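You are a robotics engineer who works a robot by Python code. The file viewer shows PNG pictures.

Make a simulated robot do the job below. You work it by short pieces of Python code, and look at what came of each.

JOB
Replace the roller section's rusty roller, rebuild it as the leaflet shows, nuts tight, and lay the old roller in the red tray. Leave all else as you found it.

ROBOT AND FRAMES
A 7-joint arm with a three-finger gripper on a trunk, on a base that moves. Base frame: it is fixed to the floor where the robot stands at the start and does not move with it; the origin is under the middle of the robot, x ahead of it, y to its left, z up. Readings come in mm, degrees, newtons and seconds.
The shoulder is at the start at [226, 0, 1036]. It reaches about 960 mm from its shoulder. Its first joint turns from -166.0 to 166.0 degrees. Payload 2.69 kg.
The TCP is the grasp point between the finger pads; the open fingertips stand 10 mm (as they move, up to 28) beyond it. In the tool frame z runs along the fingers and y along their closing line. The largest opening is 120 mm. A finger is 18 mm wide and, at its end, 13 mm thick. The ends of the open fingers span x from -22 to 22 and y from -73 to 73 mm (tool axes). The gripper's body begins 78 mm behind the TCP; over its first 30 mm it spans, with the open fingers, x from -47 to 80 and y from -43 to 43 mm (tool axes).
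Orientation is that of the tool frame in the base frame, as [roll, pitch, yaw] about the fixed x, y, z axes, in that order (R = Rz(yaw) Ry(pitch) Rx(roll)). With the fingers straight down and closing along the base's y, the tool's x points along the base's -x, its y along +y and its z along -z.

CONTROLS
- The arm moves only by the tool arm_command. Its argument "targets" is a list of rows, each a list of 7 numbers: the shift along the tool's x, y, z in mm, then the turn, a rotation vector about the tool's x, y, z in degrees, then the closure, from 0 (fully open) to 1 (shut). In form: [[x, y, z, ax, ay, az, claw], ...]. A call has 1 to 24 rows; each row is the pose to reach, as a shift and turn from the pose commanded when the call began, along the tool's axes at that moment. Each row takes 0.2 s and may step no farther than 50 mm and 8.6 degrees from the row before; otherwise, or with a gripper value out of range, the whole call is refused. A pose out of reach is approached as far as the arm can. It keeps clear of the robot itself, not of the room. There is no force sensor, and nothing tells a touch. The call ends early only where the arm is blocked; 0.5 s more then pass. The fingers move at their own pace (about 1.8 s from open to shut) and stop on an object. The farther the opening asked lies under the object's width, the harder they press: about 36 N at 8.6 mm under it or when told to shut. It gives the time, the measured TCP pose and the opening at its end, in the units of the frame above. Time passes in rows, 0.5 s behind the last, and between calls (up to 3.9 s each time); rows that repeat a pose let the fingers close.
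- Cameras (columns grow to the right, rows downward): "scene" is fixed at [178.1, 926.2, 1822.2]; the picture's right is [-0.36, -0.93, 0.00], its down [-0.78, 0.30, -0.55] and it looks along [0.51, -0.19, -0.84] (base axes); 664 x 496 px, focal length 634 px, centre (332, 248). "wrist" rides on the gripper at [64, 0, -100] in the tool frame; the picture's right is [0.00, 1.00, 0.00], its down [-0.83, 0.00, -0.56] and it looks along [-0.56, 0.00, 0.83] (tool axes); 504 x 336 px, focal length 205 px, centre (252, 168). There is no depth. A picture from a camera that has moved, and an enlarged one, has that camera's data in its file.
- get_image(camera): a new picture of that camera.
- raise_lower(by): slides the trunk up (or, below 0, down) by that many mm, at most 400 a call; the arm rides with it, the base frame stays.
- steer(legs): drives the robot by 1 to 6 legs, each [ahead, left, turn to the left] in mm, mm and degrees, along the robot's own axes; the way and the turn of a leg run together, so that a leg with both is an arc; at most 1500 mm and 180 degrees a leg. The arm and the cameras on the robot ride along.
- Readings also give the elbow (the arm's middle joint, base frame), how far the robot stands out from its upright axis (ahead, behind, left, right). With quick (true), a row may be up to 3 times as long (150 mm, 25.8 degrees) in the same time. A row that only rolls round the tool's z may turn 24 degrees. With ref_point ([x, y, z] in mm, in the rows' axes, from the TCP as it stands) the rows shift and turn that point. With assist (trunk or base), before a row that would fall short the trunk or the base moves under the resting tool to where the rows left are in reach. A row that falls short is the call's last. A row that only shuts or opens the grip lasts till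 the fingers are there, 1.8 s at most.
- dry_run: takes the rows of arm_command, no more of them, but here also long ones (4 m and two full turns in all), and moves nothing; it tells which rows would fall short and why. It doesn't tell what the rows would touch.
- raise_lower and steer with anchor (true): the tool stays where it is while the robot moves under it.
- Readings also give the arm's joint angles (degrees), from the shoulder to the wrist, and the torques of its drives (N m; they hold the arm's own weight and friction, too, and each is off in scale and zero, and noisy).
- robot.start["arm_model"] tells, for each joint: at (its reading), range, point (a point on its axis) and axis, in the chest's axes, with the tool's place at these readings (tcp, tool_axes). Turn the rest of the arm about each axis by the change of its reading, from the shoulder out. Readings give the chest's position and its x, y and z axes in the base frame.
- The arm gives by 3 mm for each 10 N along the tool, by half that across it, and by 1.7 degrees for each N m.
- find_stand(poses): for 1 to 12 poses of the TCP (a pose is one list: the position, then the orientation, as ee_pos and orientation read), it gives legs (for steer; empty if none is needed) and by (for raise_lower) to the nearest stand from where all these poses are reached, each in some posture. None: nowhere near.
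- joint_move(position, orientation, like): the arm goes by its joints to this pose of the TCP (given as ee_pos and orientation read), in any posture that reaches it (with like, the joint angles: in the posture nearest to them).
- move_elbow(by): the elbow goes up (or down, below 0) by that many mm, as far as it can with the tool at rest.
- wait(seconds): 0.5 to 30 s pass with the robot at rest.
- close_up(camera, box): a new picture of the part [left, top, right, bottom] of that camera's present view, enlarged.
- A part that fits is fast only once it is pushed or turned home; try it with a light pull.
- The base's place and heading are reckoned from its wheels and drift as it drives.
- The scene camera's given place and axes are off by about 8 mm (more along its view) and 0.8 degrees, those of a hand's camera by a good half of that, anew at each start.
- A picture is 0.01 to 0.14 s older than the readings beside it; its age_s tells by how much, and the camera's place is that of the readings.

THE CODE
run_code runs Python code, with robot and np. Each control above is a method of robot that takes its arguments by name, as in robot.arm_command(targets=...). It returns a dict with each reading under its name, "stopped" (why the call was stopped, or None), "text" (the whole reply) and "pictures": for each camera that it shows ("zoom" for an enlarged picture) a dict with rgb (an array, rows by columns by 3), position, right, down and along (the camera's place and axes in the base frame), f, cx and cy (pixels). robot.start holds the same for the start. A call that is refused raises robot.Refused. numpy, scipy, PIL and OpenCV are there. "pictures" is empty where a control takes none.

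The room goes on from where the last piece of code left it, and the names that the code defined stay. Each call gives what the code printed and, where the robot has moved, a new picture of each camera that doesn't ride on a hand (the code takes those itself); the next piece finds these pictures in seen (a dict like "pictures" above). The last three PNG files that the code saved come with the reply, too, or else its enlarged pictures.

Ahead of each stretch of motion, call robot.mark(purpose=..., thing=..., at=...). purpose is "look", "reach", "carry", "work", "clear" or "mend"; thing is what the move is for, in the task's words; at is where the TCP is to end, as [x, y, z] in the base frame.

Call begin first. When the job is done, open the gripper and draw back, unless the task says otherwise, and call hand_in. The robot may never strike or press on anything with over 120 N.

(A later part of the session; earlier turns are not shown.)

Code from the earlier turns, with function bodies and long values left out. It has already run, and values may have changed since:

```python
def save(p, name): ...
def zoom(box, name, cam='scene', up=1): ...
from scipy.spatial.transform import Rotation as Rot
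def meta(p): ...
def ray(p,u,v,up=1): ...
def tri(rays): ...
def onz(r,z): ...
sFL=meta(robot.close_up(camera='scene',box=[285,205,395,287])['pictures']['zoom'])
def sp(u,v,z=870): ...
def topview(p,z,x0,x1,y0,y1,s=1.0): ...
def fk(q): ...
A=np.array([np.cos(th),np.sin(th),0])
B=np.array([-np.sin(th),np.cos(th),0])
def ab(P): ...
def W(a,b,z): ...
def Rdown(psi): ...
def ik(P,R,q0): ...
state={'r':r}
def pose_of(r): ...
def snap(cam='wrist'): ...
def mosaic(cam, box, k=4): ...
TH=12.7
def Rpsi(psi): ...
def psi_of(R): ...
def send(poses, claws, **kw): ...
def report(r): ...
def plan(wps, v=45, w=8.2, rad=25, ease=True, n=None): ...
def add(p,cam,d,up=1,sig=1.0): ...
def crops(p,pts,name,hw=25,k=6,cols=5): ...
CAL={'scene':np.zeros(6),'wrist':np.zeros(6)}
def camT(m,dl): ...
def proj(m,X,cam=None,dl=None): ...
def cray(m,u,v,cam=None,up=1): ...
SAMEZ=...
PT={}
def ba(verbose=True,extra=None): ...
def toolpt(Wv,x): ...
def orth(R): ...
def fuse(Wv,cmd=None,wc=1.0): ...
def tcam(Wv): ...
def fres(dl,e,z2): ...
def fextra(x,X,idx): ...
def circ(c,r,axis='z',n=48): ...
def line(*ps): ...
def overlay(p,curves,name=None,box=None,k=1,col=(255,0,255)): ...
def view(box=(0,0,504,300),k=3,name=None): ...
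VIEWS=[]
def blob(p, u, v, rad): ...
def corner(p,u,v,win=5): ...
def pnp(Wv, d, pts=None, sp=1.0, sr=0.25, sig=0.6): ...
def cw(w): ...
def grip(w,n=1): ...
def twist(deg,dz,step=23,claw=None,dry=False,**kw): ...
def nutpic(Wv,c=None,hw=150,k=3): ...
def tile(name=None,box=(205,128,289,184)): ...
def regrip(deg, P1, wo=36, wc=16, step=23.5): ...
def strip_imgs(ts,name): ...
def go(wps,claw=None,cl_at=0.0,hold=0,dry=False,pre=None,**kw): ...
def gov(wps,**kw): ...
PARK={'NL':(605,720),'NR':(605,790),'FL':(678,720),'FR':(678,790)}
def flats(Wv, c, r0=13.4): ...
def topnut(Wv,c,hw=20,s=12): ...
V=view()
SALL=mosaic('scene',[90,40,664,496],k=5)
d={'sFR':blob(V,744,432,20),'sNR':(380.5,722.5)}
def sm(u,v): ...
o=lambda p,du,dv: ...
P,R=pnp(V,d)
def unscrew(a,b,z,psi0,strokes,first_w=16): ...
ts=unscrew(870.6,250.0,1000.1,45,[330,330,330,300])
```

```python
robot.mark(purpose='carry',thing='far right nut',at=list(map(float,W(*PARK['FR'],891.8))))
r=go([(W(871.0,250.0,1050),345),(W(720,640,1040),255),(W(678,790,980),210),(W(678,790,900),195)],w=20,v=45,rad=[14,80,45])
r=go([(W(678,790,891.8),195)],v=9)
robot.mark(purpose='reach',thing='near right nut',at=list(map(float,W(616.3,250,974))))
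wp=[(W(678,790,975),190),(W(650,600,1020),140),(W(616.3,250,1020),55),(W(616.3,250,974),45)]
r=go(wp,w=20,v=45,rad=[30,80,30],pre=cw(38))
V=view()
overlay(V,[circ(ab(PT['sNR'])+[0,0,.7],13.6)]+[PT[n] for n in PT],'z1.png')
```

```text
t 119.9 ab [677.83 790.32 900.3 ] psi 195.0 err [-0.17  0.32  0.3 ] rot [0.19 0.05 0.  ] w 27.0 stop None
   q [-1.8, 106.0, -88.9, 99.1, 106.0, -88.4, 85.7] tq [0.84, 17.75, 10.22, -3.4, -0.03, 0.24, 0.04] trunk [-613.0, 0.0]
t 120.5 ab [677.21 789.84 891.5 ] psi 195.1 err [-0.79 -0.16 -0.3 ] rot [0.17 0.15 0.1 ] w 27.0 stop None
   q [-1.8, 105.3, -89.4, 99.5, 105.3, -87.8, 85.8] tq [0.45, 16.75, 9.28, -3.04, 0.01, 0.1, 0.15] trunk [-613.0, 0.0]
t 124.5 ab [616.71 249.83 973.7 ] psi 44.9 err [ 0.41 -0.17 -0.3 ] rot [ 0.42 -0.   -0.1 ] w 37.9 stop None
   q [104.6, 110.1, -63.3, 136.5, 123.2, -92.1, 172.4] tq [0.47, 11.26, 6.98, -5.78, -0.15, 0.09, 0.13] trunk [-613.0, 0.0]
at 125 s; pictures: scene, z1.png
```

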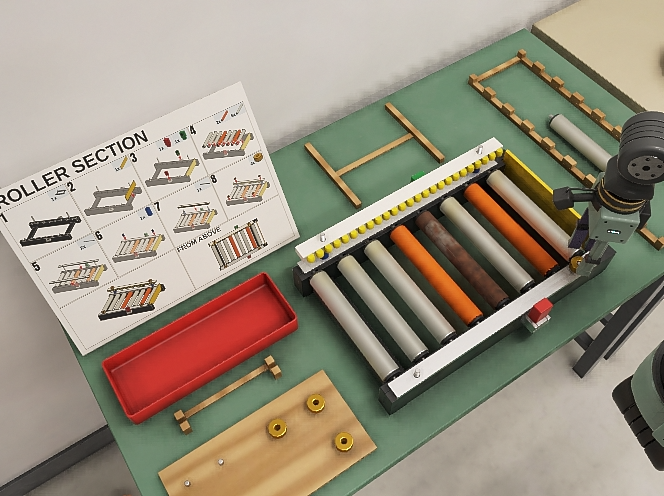

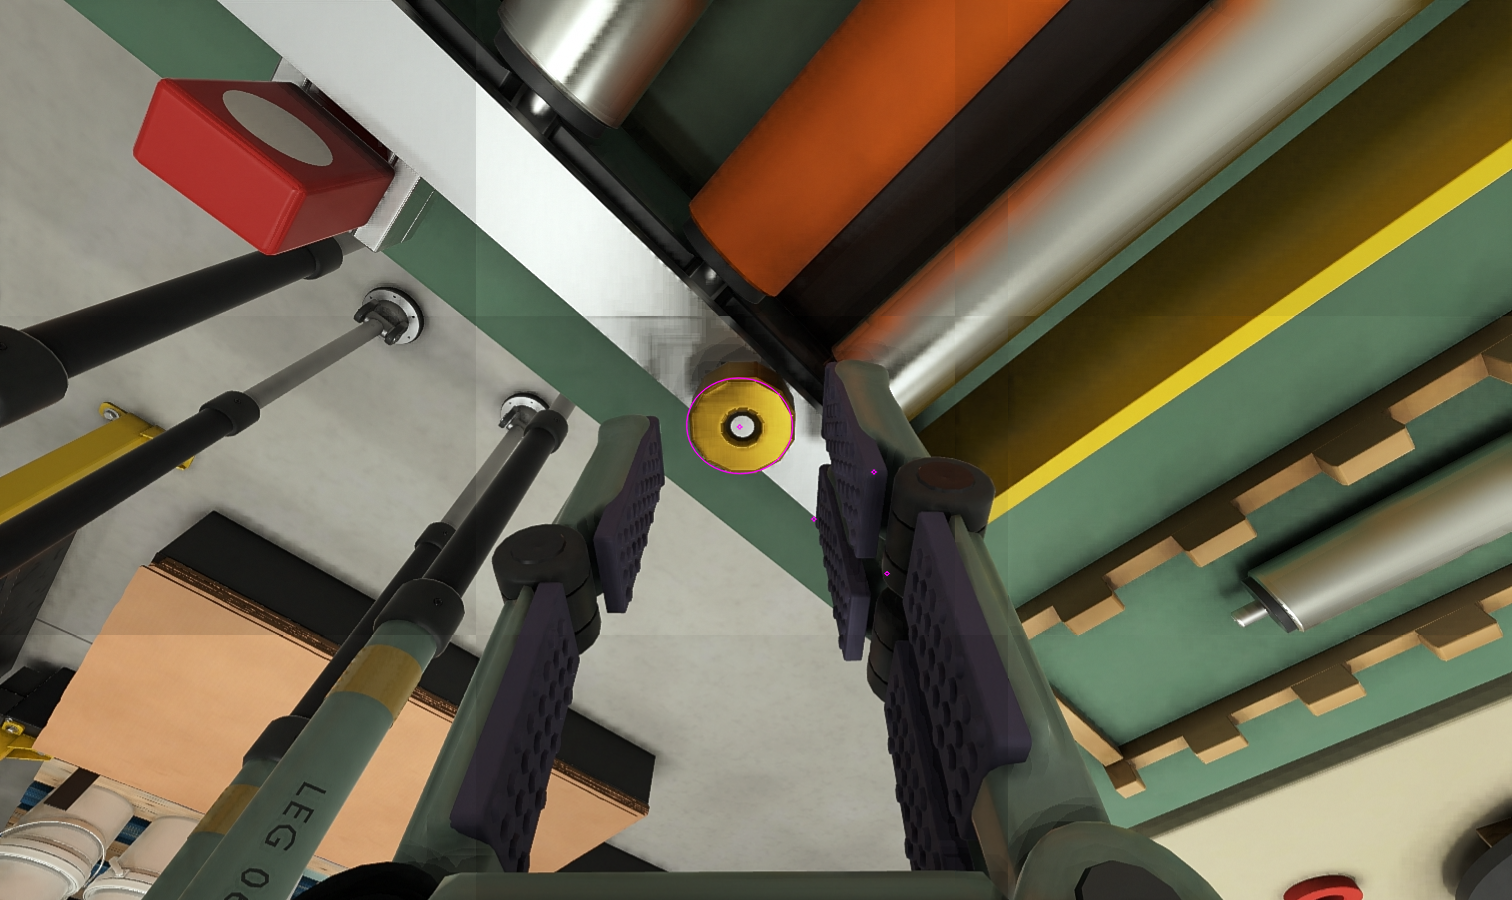

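```python
VNR=V
d={'sNR':blob(V,742,426,20)}
P,R=pnp(V,d); off=ab(PT['sNR']-P); print(off)
a_,b_=616.3+off[0],250+off[1]
def unscrew(a,b,z,psi0,strokes,psi1=None):
    ts=[]; rise=0
    for i,deg in enumerate(strokes):
        if i==0: grip(16)
        else:
            r=regrip((psi1 or psi0)-state['psi'],W(a,b,z+rise))
            if r['stopped'] or 'short' in r['text']: break
        if i in (0,len(strokes)-1): ts.append(tile())
        dz=1.25*deg/360; rise+=dz
        r=twist(deg,dz+(2.7 if i==len(strokes)-1 else 0.2))
        if r['stopped'] or 'short' in r['text']: break
    ts.append(tile()); return ts
r=go([(W(a_,b_,951.5),45)],v=12)
robot.mark(purpose='work',thing='near right nut',at=list(map(float,W(a_,b_,958))))
ts=unscrew(a_,b_,951.5,45,[336,330,330,294],psi1=51)
strip_imgs(ts,'z1.png'); NRcmd=(a_,b_)
```

```text
seen tool at [616.19 250.41 973.46] minus cmd [-0.11  0.41 -0.54] rot [ 0.34 -0.   -0.  ] res {'sNR': 0.1}
[  0.06   0.15 -41.2 ]
t 125.4 ab [615.87 250.64 950.5 ] psi 45.0 err [-0.49  0.49 -1.  ] rot [ 0.28 -0.    0.  ] w 37.9 stop None
   q [104.7, 110.2, -67.1, 138.6, 120.4, -88.8, 172.5] tq [0.79, 10.75, 7.11, -5.67, 0.07, 0.12, 0.03] trunk [-613.0, 0.0]
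t 126.4 ab [615.54 251.02 950.8 ] psi 45.1 err [-0.82  0.87 -0.7 ] rot [0.35 0.07 0.1 ] w 26.9 stop None
   q [104.8, 110.2, -67.1, 138.6, 120.5, -88.8, 172.4] tq [0.71, 10.97, 6.53, -5.88, -0.53, 0.09, 0.14] trunk [-613.0, 0.0]
t 130.0 ab [616.34 251.35 950.9 ] psi 20.9 err [-0.02  1.2  -1.97] rot [ 0.   0.  -0.1] w 26.9 stop None
   q [97.4, 95.5, -62.2, 138.6, 115.1, -103.6, -155.6] tq [0.1, 12.51, 6.7, -4.93, -0.13, -0.11, 0.07] trunk [-613.0, 0.0]
t 134.5 ab [616.35 251.86 950.4 ] psi 51.1 err [-0.01  1.71 -2.27] rot [0.14 0.01 0.1 ] w 26.9 stop None
   q [104.4, 110.1, -66.4, 138.5, 120.6, -89.6, 166.9] tq [0.16, 10.35, 6.84, -7.13, -0.8, 0.12, 0.1] trunk [-613.0, 0.0]
t 138.1 ab [618.11 251.46 952.5 ] psi 21.1 err [ 1.75  1.31 -1.51] rot [0.06 0.13 0.1 ] w 26.9 stop None
   q [97.1, 95.4, -62.0, 138.4, 115.3, -103.9, -155.5] tq [0.53, 12.95, 7.67, -6.3, -1.06, 0.04, 0.1] trunk [-613.0, 0.0]
t 142.8 ab [617.66 251.77 952.6 ] psi 50.8 err [ 1.3   1.62 -1.21] rot [ 0.06  0.08 -0.2 ] w 26.9 stop None
   q [104.3, 110.0, -66.5, 138.4, 120.6, -89.6, 167.1] tq [0.49, 10.56, 6.67, -6.59, -0.79, 0.19, 0.11] trunk [-613.0, 0.0]
t 146.4 ab [616.2  251.18 953.1 ] psi 21.2 err [-0.16  1.03 -2.06] rot [-0.  -0.   0.2] w 26.9 stop None
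   q [98.5, 98.1, -62.7, 138.3, 116.3, -101.3, -157.0] tq [0.54, 11.36, 6.77, -5.72, -0.68, 0.02, 0.13] trunk [-613.0, 0.0]
t 150.9 ab [616.31 251.66 953.2 ] psi 51.2 err [-0.05  1.52 -1.76] rot [0.2  0.09 0.2 ] w 26.9 stop None
   q [104.2, 109.3, -66.3, 138.4, 120.4, -90.2, 166.9] tq [0.11, 10.32, 6.36, -5.81, -0.4, 0.16, 0.07] trunk [-613.0, 0.0]
t 154.1 ab [616.72 251.67 956.8 ] psi 345.3 err [ 0.36  1.53 -1.88] rot [ 0.1  -0.03  0.3 ] w 26.9 stop None
   q [100.1, 101.1, -63.3, 138.2, 117.5, -98.5, -122.7] tq [0.32, 11.6, 6.83, -5.75, -0.13, 0.06, 0.23] trunk [-613.0, 0.0]
at 154 s; pictures: scene, z1.png
```

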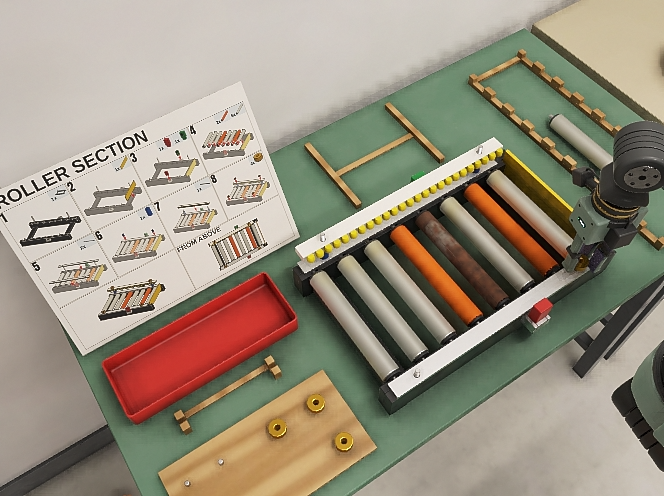

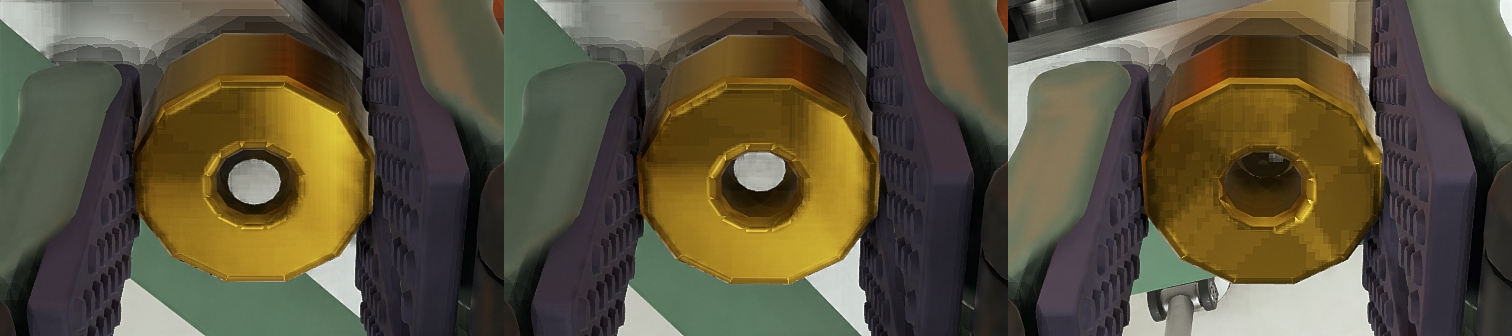

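```python
robot.mark(purpose='carry',thing='near right nut',at=list(map(float,W(*PARK['NR'],891.2))))
r=go([(W(a_+.1,b_+.3,1015),345),(W(612,640,1005),260),(W(605,790,975),225),(W(605,790,900),210)],w=20,v=45,rad=[20,80,45])
r=go([(W(605,790,891.2),210)],v=9)
robot.mark(purpose='reach',thing='guide rail',at=list(map(float,W(866,415.3,1015))))
wp=[(W(605,790,975),205),(W(720,600,1045),150),(W(866,415.3,1050),95),(W(866,415.3,1015),90)]
r=go(wp,w=12,v=45,rad=[30,80,25],pre=cw(38),claw=cw(50),cl_at=0.4)
V=view()
overlay(V,[line((848,415.5,964),(883,415.5,964))]+[PT[n] for n in PT],'z1.png')
```

```text
t 157.7 ab [606.36 792.48 899.8 ] psi 210.1 err [ 1.36  2.48 -0.2 ] rot [ 0.19 -0.12  0.1 ] w 26.9 stop None
   q [-4.3, 108.2, -88.3, 107.8, 107.6, -86.0, 81.4] tq [0.65, 15.49, 9.57, -3.57, 0.1, 0.12, 0.08] trunk [-613.0, 0.0]
t 158.1 ab [605.56 792.56 891.1 ] psi 210.2 err [ 0.56  2.56 -0.1 ] rot [ 0.14 -0.04  0.2 ] w 26.9 stop None
   q [-4.4, 107.5, -89.0, 108.0, 106.8, -85.5, 81.5] tq [0.99, 15.83, 9.75, -3.44, -0.06, 0.06, 0.11] trunk [-613.0, 0.0]
t 162.0 ab [ 866.4   416.21 1014.5 ] psi 90.0 err [ 0.4   0.91 -0.5 ] rot [0.4 0.  0. ] w 49.3 stop None
   q [47.3, 112.2, -78.6, 93.6, 113.5, -98.8, 140.3] tq [0.51, 16.99, 9.25, -4.14, -0.13, 0.14, 0.09] trunk [-613.0, 0.0]
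at 162 s; pictures: scene, z1.png
```

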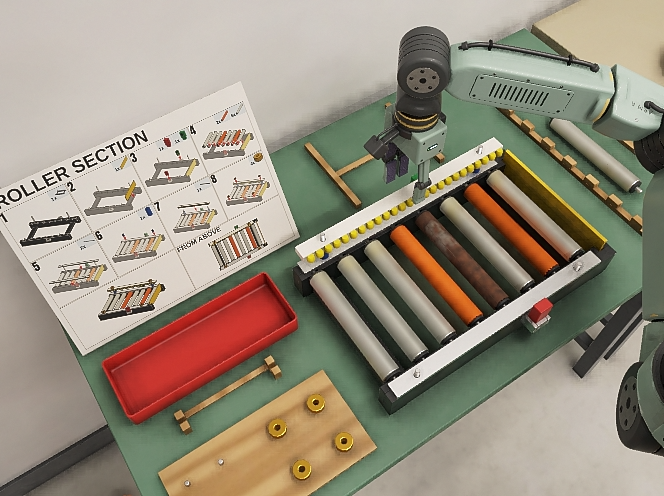

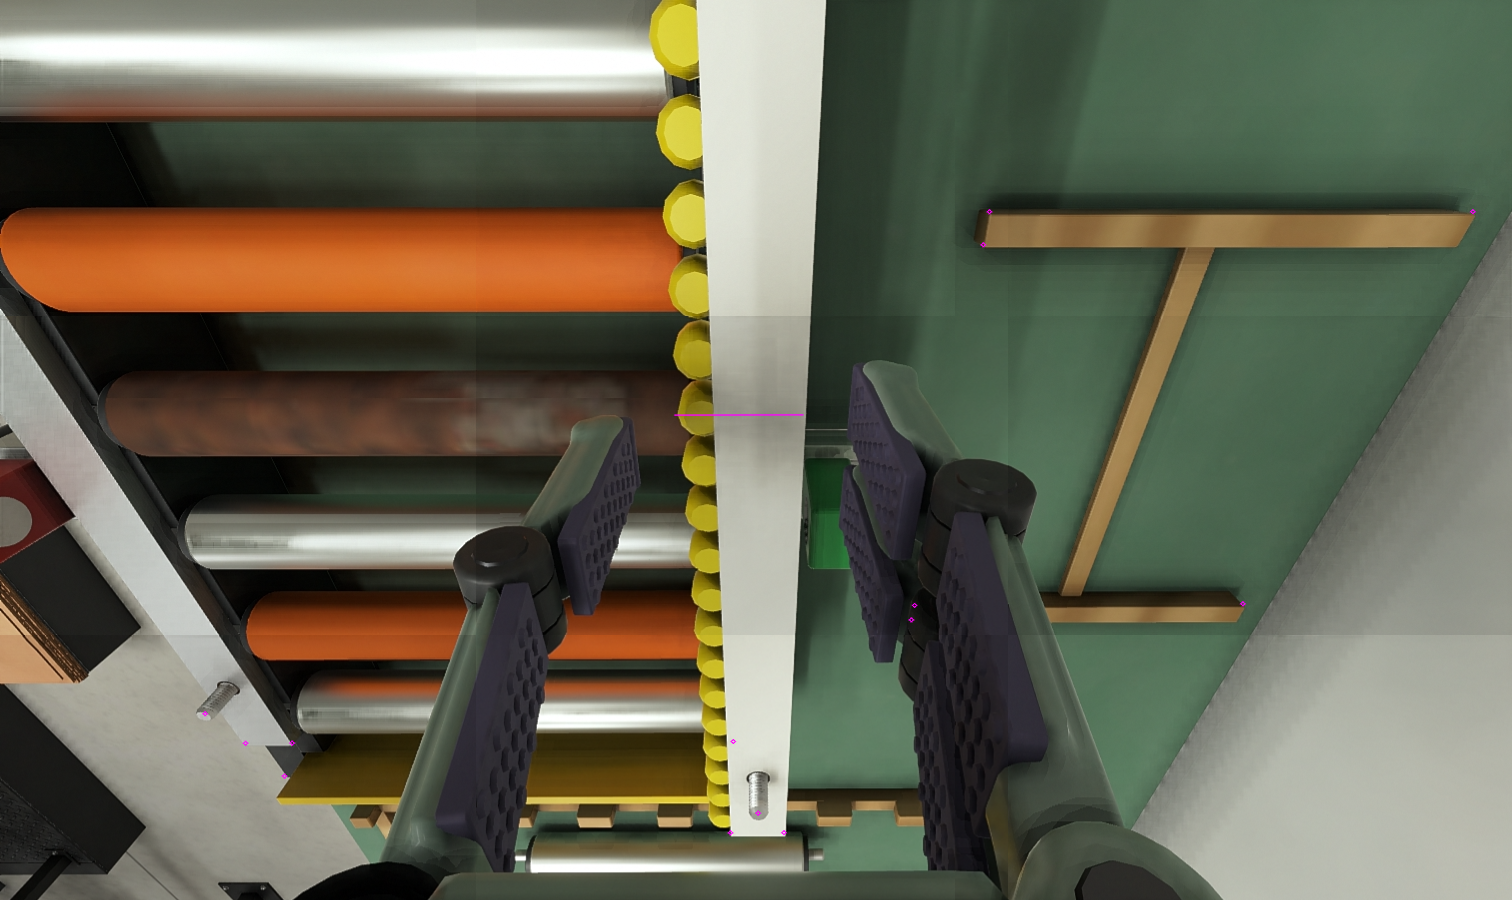

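```python
VG=V
d={n:corner(V,*(proj(V,PT[n])+[0,2]),win=4) for n in ['H1nl','H1nr','H1fl','H2fl','gRb','gRf','nsRo','nsRi']}
d['sFR']=(758.5,815.5); d['sNR']=(204.5,715.5)
crops(V,d,'z1.png',hw=15,k=8)
for n in d: print(n,np.array(d[n]),np.array(d[n])-proj(V,PT[n]))
E=np.array([np.r_[ab(v['Pc']-v['cmd'][0]),ab(np.degrees(Rot.from_matrix(v['Rc']@v['cmd'][1].T).as_rotvec()))] for v in VIEWS]); print(E)
go([(W(866,415.3,1025),90),(W(950,340,1015),90),(W(1066,340,930),90),(W(1066,340,886),90)],dry=True,v=40)
```

```text
H1nl [989.82 214.37] [0.34 2.63]
H1nr [983.83 247.02] [0.51 2.19]
H1fl [1475.22  215.62] [2.34 3.95]
H2fl [1244.25  607.01] [1.37 3.23]
gRb [785.46 836.13] [1.45 3.43]
gRf [730.87 836.2 ] [0.39 3.41]
nsRo [244.31 745.14] [-1.26  1.91]
nsRi [292.57 745.32] [0.38 2.27]
sFR [758.5 815.5] [0.34 2.32]
sNR [204.5 715.5] [-0.71  1.82]
[[-0.21  1.22 -2.74 -0.1  -0.11  0.12]
 [-0.22  1.59 -1.14 -0.19 -0.02  0.17]
 [ 0.56  1.67 -1.61  0.4   0.16  0.55]
 [-0.94  0.32 -2.92  0.02  0.17  0.47]
 [ 0.5  -0.02 -1.08  0.33 -0.19  0.11]
 [ 1.21  0.31 -1.9   0.27  0.    0.05]
 [ 0.61  1.55 -2.3   0.31 -0.08 -0.05]
 [ 0.89  0.11 -1.47  0.52 -0.07  0.09]
 [ 1.14  1.95 -2.01  0.55 -0.03  0.26]]
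9 every row is in reach
at 162 s; pictures: scene, z1.png
```

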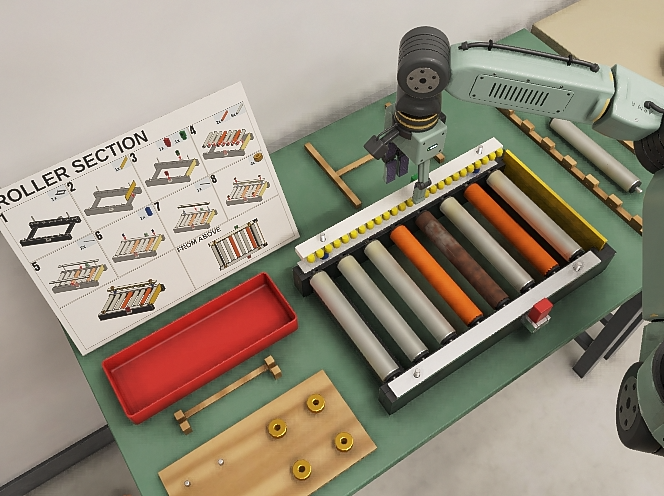

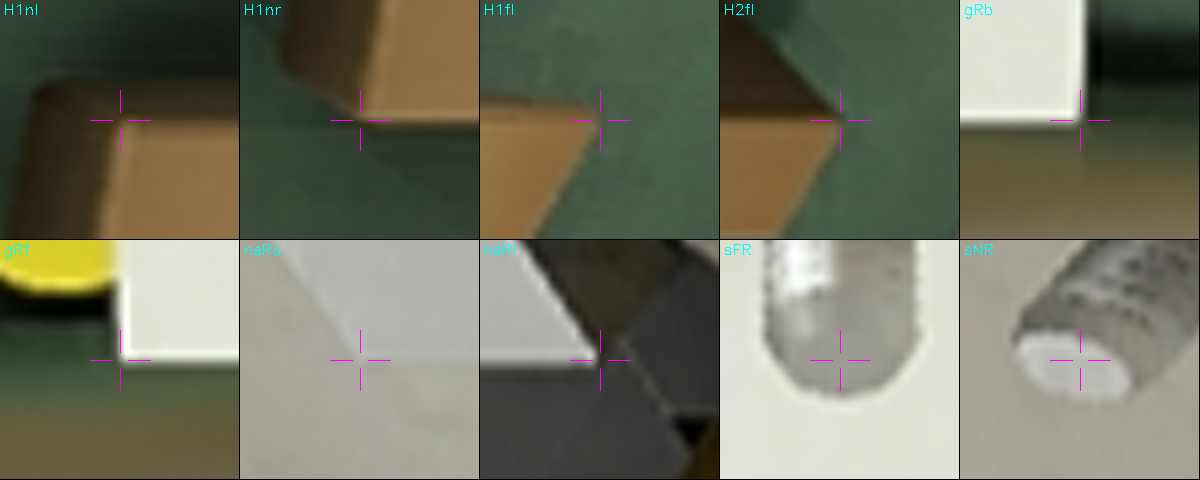

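```python
d.update(sFR=(758.7,816.7),sNR=(203.6,716.4),H1fl=(1475.8,214.3),gRb=(785.9,836.5),gRf=(730.5,836.6),nsRo=(244.3,745.7),nsRi=(292.4,745.9))
add(V,'wrist',d,1,0.7); ba(extra=fextra,verbose=False); print(CAL,{n:ab(PT[n]) for n in ['sFL','sFR','sNL','sNR','H1nl','H1fl','gRb','bNR','pin1','pin2']})
P,R=pnp(V,d)
TILT=np.array([-0.3,0.0])
def Rpsi(psi): return Rot.from_rotvec(np.radians(TILT[0]*A+TILT[1]*B)).as_matrix()@Rdown(psi+TH)
```

```text
{'scene': array([-5.86,  6.53,  5.42, -0.05, -0.86,  0.54]), 'wrist': array([ 3.21, -5.13, -5.79,  0.09,  0.12,  0.2 ])} {'sFL': array([870.86, 580.49, 980.97]), 'sFR': array([871.01, 250.64, 981.  ]), 'sNL': array([616.18, 580.42, 932.59]), 'sNR': array([616.28, 250.52, 932.59]), 'H1nl': array([958.73, 451.44, 862.9 ]), 'H1fl': array([1142.72,  451.32,  862.91]), 'gRb': array([883.61, 205.53, 964.56]), 'bNR': array([574.13, 680.69, 856.33]), 'pin1': array([683.56, 885.59, 865.41]), 'pin2': array([683.6 , 940.32, 865.46])}
seen tool at [ 866.43  416.56 1013.68] minus cmd [ 0.43  1.26 -1.32] rot [ 0.43 -0.02  0.1 ] res {'H1nl': 0.3, 'H1nr': 0.1, 'H1fl': 0.1, 'H2fl': 0.2, 'gRb': 0.6, 'gRf': 0.6, 'nsRo': 0.3, 'nsRi': 0.6, 'sFR': 0.3, 'sNR': 0.4}
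at 162 s; pictures: none, as the robot has not moved
```

```python
r=go([(W(865.9,414.3,978.8),89.9)],v=15)
r=grip(20)
VG1=view(box=(150,0,350,300),k=4,name='z1.png')
GUIDE_CMD=(state['cmdP'].copy(),state['psi'])
```

```text
t 163.2 ab [865.47 414.37 978.4 ] psi 90.1 err [-0.43  0.07 -0.4 ] rot [-0.1 -0.2  0.2] w 49.3 stop None
   q [47.8, 109.6, -80.8, 96.9, 110.3, -96.4, 141.4] tq [0.42, 16.64, 8.89, -4.37, -0.08, 0.21, 0.08] trunk [-613.0, 0.0]
t 164.2 ab [865.49 414.46 978.4 ] psi 90.1 err [-0.41  0.16 -0.4 ] rot [-0.1 -0.2  0.2] w 34.3 stop None
   q [47.8, 109.5, -80.8, 96.9, 110.3, -96.3, 141.5] tq [0.43, 16.75, 9.32, -3.78, 0.08, 0.05, 0.12] trunk [-613.0, 0.0]
at 164 s; pictures: scene, z1.png
```

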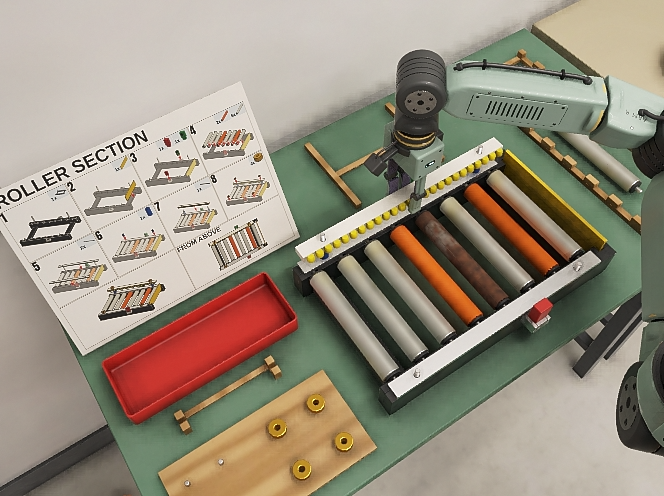

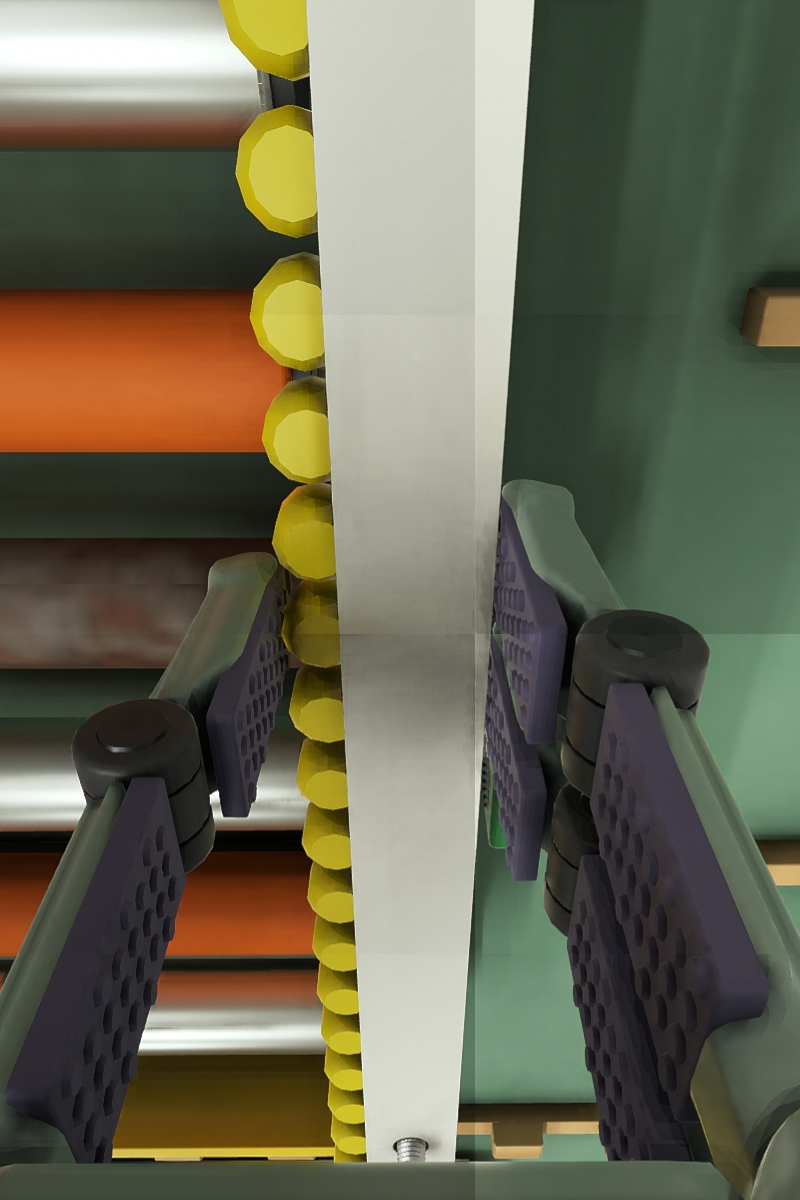

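```python
def on_plane(r,axis,val):
    o,d=r; n={'a':A,'b':B,'z':np.array([0,0,1.])}[axis]; return ab(o+d*(val-o@n)/(d@n))
print('guide bottom',on_plane(cray(sFL,182,553,'scene',1.6),'a',858.5), 'top',on_plane(cray(sFL,178,512,'scene',1.6),'a',858.5))
robot.mark(purpose='carry',thing='guide rail',at=list(map(float,W(1066,340,889))))
r=go([(W(865.9,414.3,1022),89.9)],v=14)
V=view(box=(150,0,350,300),k=4,name='z1.png')
Sx=mosaic('scene',[285,100,520,290],k=4); save(Sx,'z2.png')
```

```text
guide bottom [858.5  625.22 952.12] top [858.5  625.17 964.84]
t 165.6 ab [ 866.1   415.35 1021.9 ] psi 90.2 err [ 0.2   1.05 -0.1 ] rot [ 0.1 -0.2  0.3] w 34.3 stop None
   q [47.1, 112.5, -78.0, 93.3, 113.2, -99.9, 140.1] tq [-0.4, 17.54, 9.2, -5.17, -0.07, -0.01, 0.03] trunk [-613.0, 0.0]
at 166 s; pictures: scene, z1.png, z2.png
```

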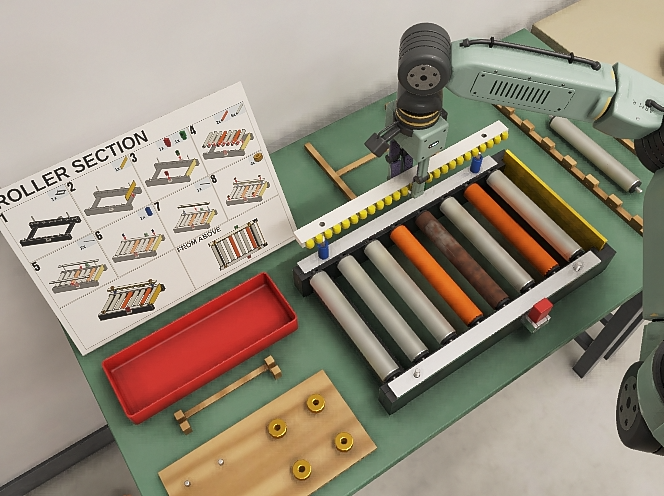

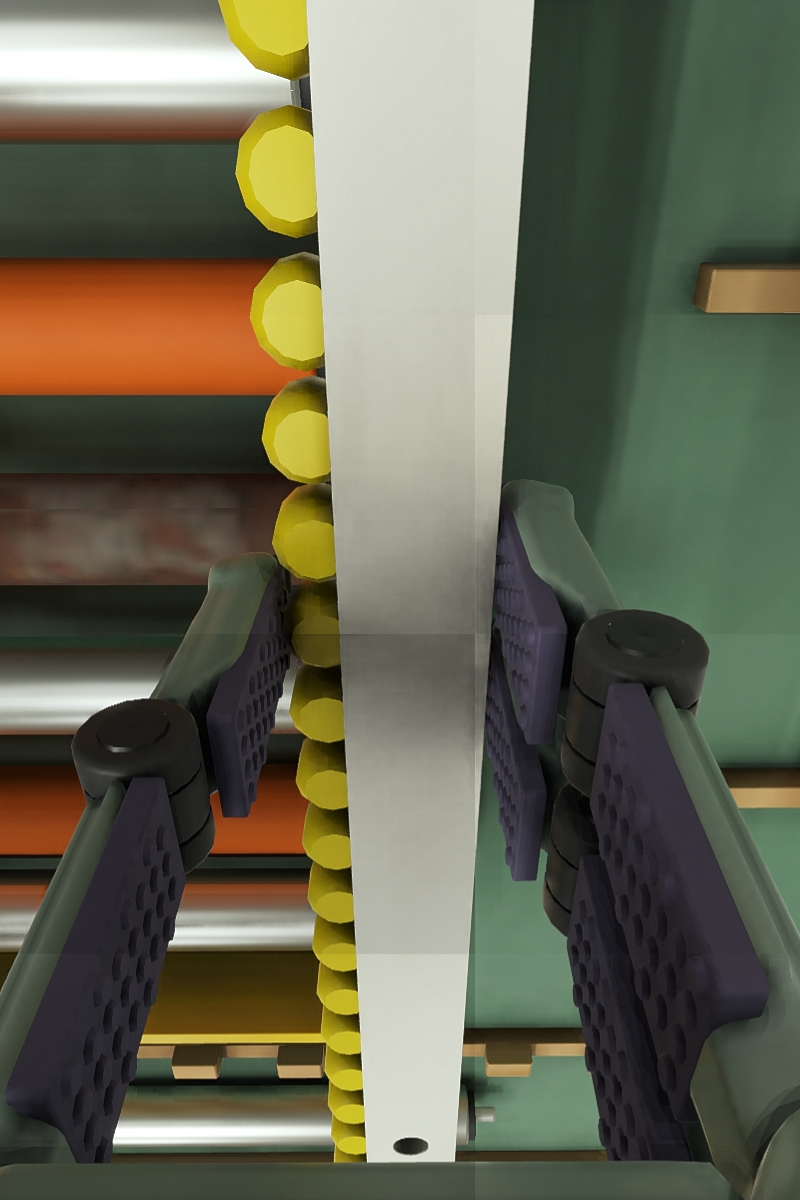

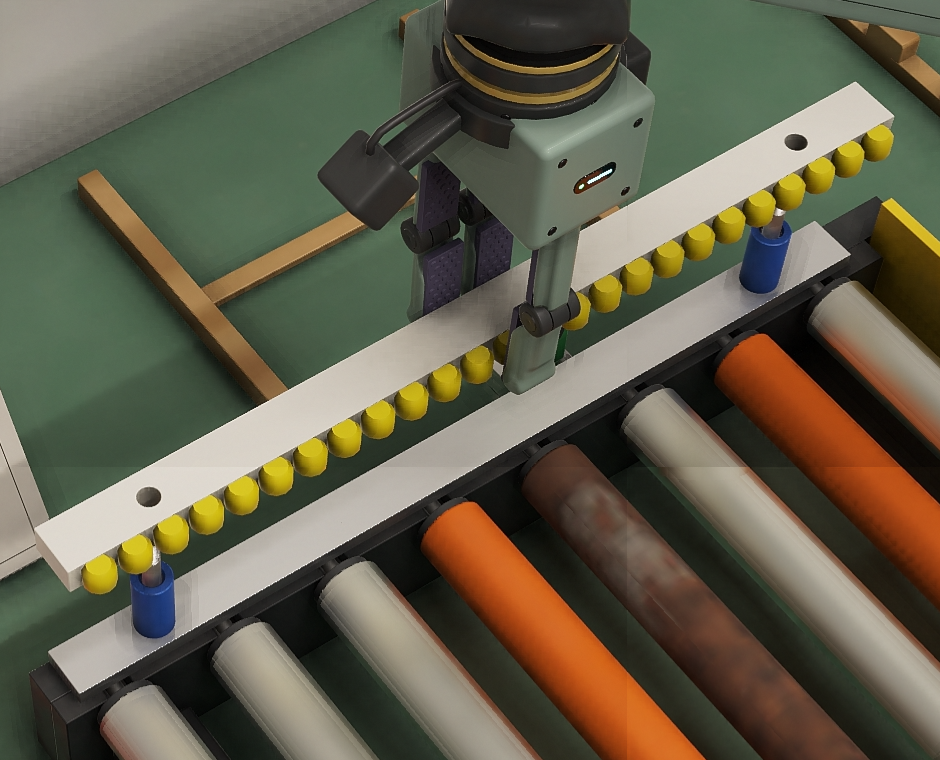

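```python
VG2=V; SG2=mosaic('scene',[285,100,520,290],k=6)
r=go([(W(945,340,1018),90),(W(1066,340,935),90),(W(1066,340,897),90)],v=36,rad=[50,25])
V=view(name='z1.png')
Sx=mosaic('scene',[250,60,520,250],k=4); save(Sx,'z2.png')
```

```text
t 167.9 ab [1064.7   339.13  896.6 ] psi 90.1 err [-1.3  -0.87 -0.4 ] rot [-0.1 -0.2  0.1] w 34.3 stop None
   q [21.6, 98.6, -91.1, 36.2, 95.7, -96.2, 104.5] tq [0.11, 27.96, 5.5, -2.9, 0.07, -0.05, 0.07] trunk [-613.0, 0.0]
at 168 s; pictures: scene, z1.png, z2.png
```

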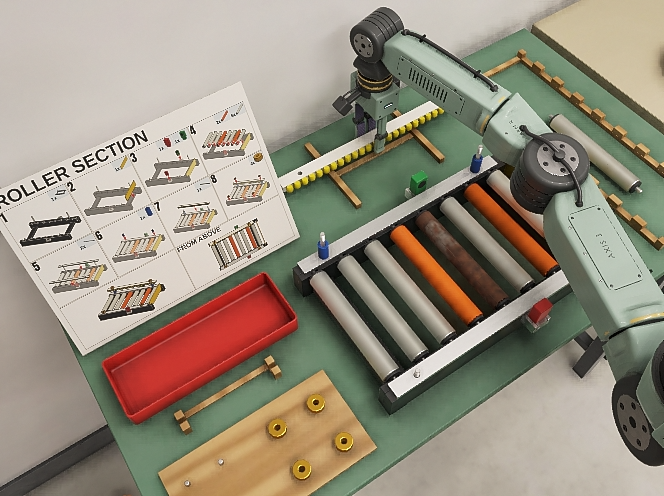

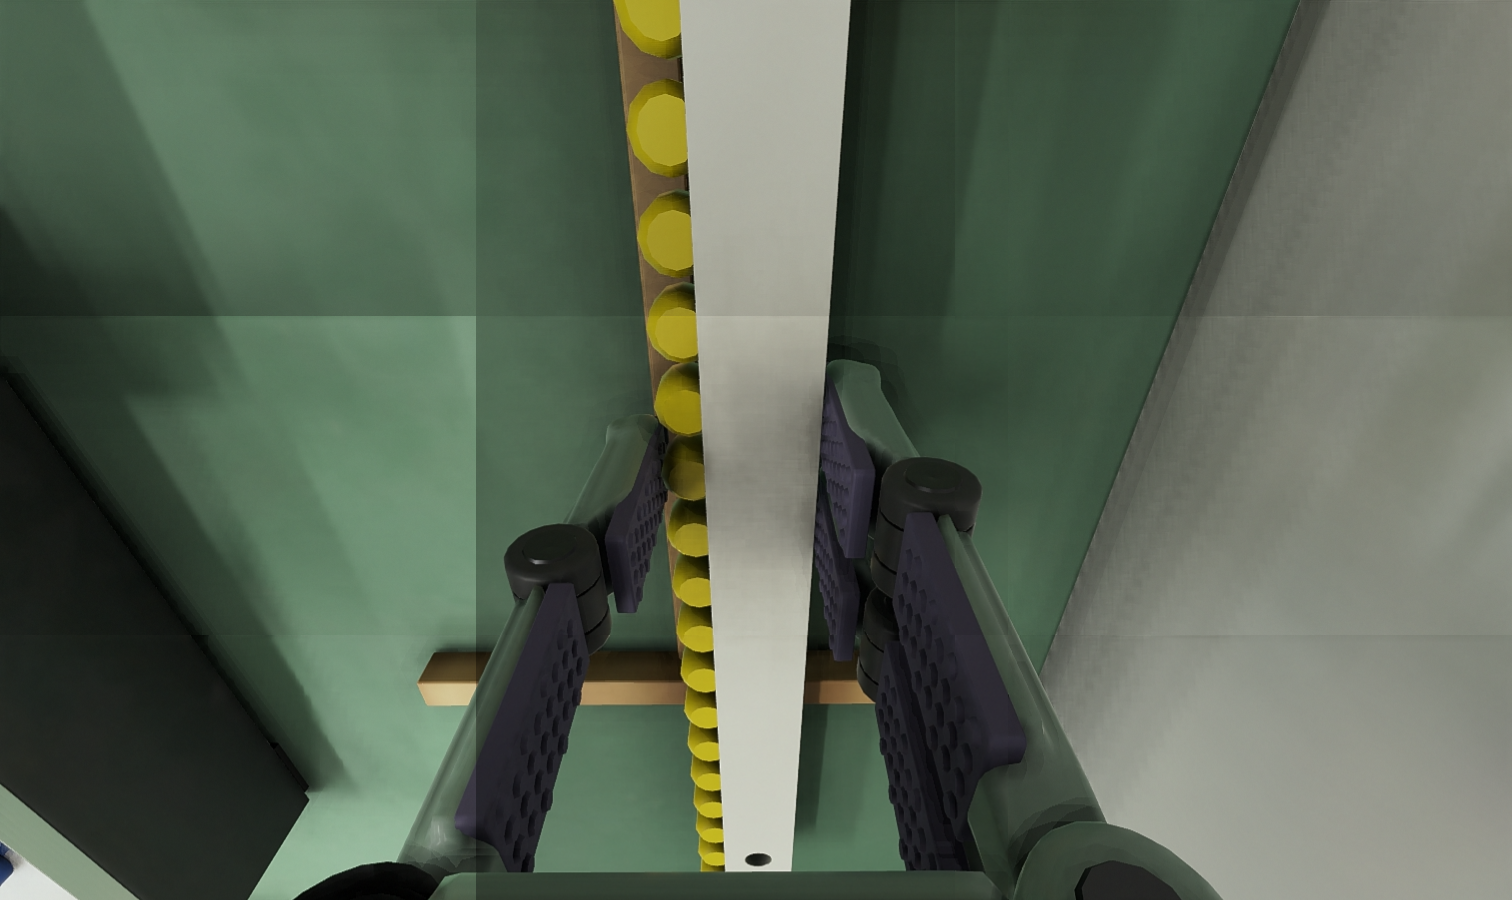

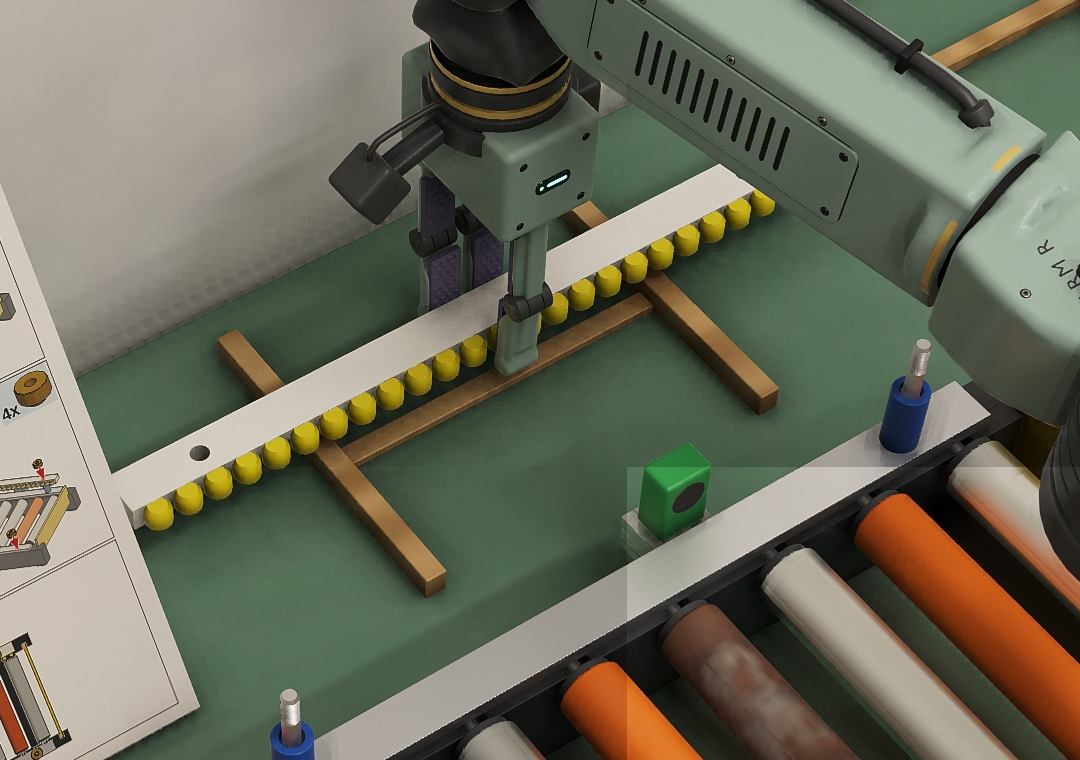

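```python
print(state['r']['elbow'], ab(np.array(state['r']['elbow'])))
r=go([(W(1066,340,888.6),90)],v=8)
VGP=view(box=(150,0,350,300),k=4)
GUIDE_PARK=(state['cmdP'].copy(),state['psi'])
robot.mark(purpose='reach',thing='right blue spacer',at=list(map(float,W(870.6,249.8,1022))))
r=go([(W(1066,340,930),90),(W(960,295,1035),90),(W(870.6,249.8,1040),90),(W(870.6,249.8,1018),90)],v=38,rad=[15,50,15],pre=cw(44),claw=cw(32),cl_at=0.4)
V=view()
cv=[circ((871,250.64,952.4),8),circ((871,250.64,916.8),8),circ((871,250.64,981),3)]
overlay(V,cv+[PT[n] for n in PT],'z1.png')
print(ab(np.array(state['r']['elbow'])))
```

```text
[634.0, 433.0, 1086.0] [ 713.68  283.02 1086.  ]
t 168.6 ab [1065.06  340.69  889.6 ] psi 90.1 err [-0.94  0.69  1.  ] rot [-0.1 -0.2  0.1] w 34.3 stop None
   q [21.7, 98.9, -93.6, 36.6, 97.9, -94.8, 104.6] tq [0.0, 24.24, 4.91, -2.16, -0.02, 0.11, 0.09] trunk [-613.0, 0.0]
t 171.5 ab [ 870.6   249.71 1018.6 ] psi 90.2 err [-0.   -0.09  0.6 ] rot [ 0.1 -0.2  0.2] w 32.2 stop None
   q [62.4, 110.5, -78.1, 88.7, 110.4, -101.5, 120.1] tq [0.11, 17.28, 8.47, -4.28, 0.08, -0.06, 0.07] trunk [-613.0, 0.0]
[ 549.81  104.89 1170.4 ]
at 172 s; pictures: scene, z1.png
```

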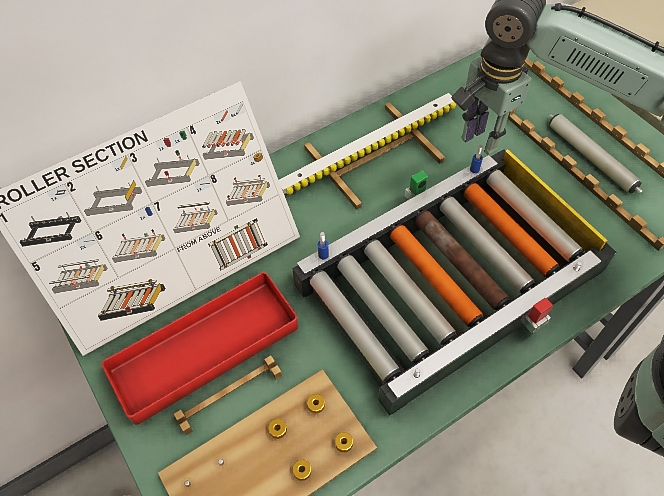

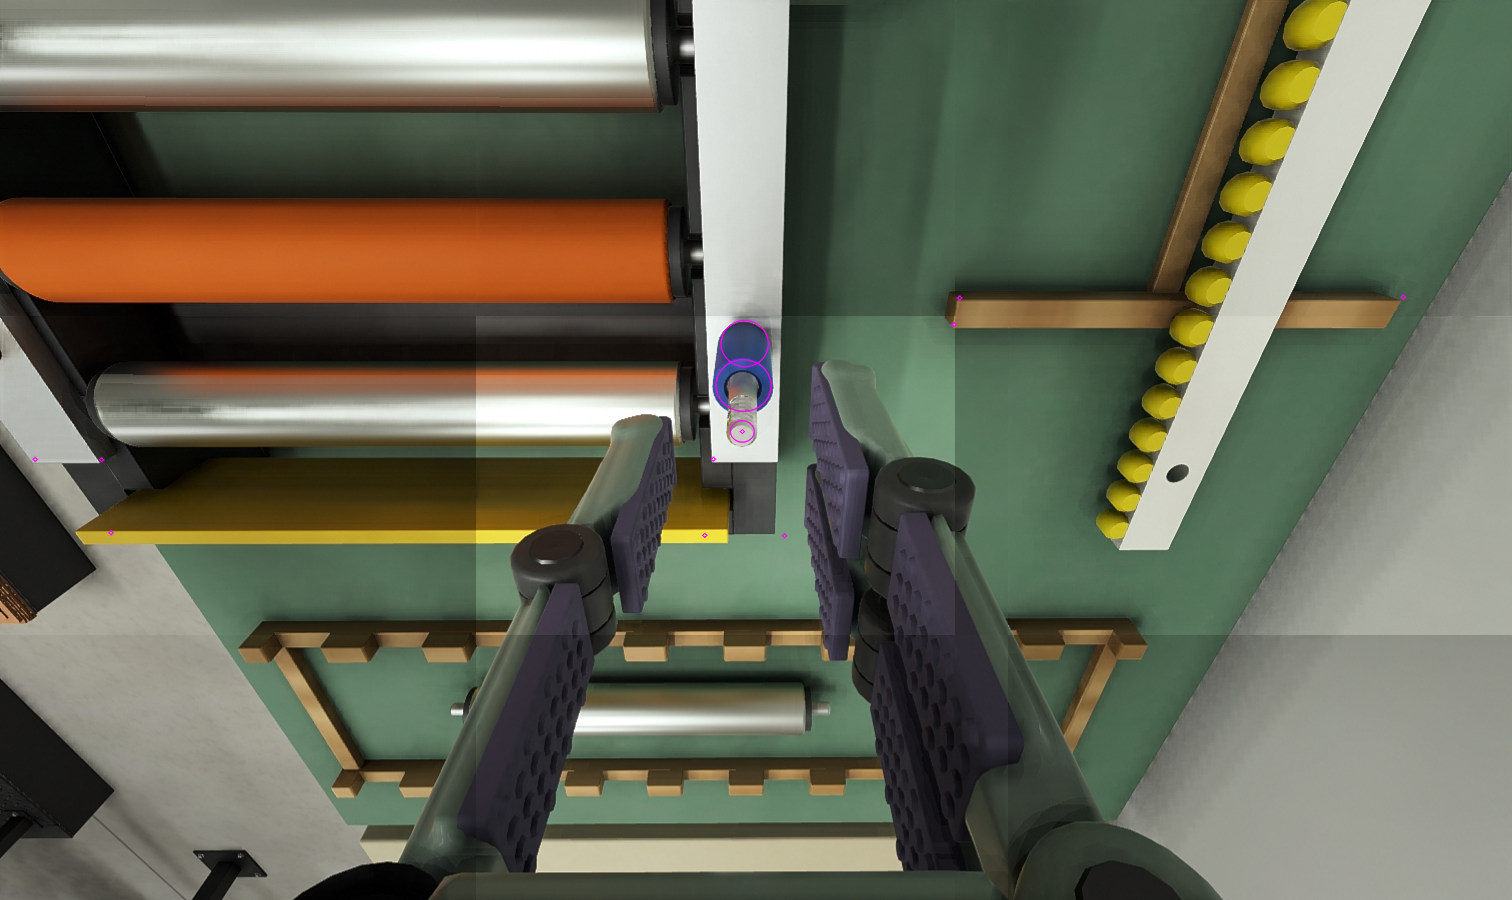

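```python
VSR=V
r=go([(W(870.7,249.8,962.5),90)],v=22)
r=grip(5)
TS1=tile('z2.png')
robot.mark(purpose='carry',thing='right blue spacer',at=list(map(float,W(683.3,939.5,902))))
r=go([(W(870.7,249.8,1042),90)],v=22)
TS2=tile()
r=go([(W(790,480,1050),110),(W(700,860,1010),140),(W(683.3,939.3,965),150),(W(683.3,939.3,919),150)],v=45,rad=[60,60,25])
V=view(box=(120,60,380,260),k=5)
cv=[PT[n] for n in PT]
overlay(V,cv,'z1.png'); strip_imgs([TS1,TS2,tile()],'z2.png')
```

```text
t 172.8 ab [870.98 250.96 961.  ] psi 90.2 err [ 0.28  1.16 -1.5 ] rot [ 0.1 -0.1  0.2] w 32.2 stop None
   q [63.5, 106.1, -81.7, 93.5, 106.4, -97.0, 121.9] tq [1.17, 16.98, 9.6, -3.2, -0.07, 0.14, 0.1] trunk [-613.0, 0.0]
t 173.7 ab [870.96 250.86 960.8 ] psi 90.2 err [ 0.26  1.06 -1.7 ] rot [ 0.1 -0.1  0.2] w 15.8 stop None
   q [63.5, 106.1, -81.6, 93.6, 106.4, -97.0, 121.9] tq [0.7, 17.97, 9.58, -3.54, -0.04, 0.08, 0.15] trunk [-613.0, 0.0]
t 175.1 ab [ 871.74  250.68 1040.7 ] psi 90.2 err [ 1.04  0.88 -1.3 ] rot [ 0.1 -0.2  0.2] w 15.8 stop None
   q [61.7, 111.9, -76.6, 86.2, 111.4, -103.8, 119.4] tq [0.21, 17.87, 8.54, -3.51, -0.02, 0.05, 0.06] trunk [-613.0, 0.0]
t 179.3 ab [682.89 939.66 918.5 ] psi 149.9 err [-0.41  0.36 -0.5 ] rot [ 0.06 -0.21 -0.1 ] w 15.8 stop None
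   q [-28.6, 102.7, -91.0, 63.1, 101.5, -95.1, 121.9] tq [0.77, 23.15, 8.72, -2.99, 0.1, 0.17, 0.18] trunk [-613.0, 0.0]
at 179 s; pictures: scene, z1.png, z2.png
```

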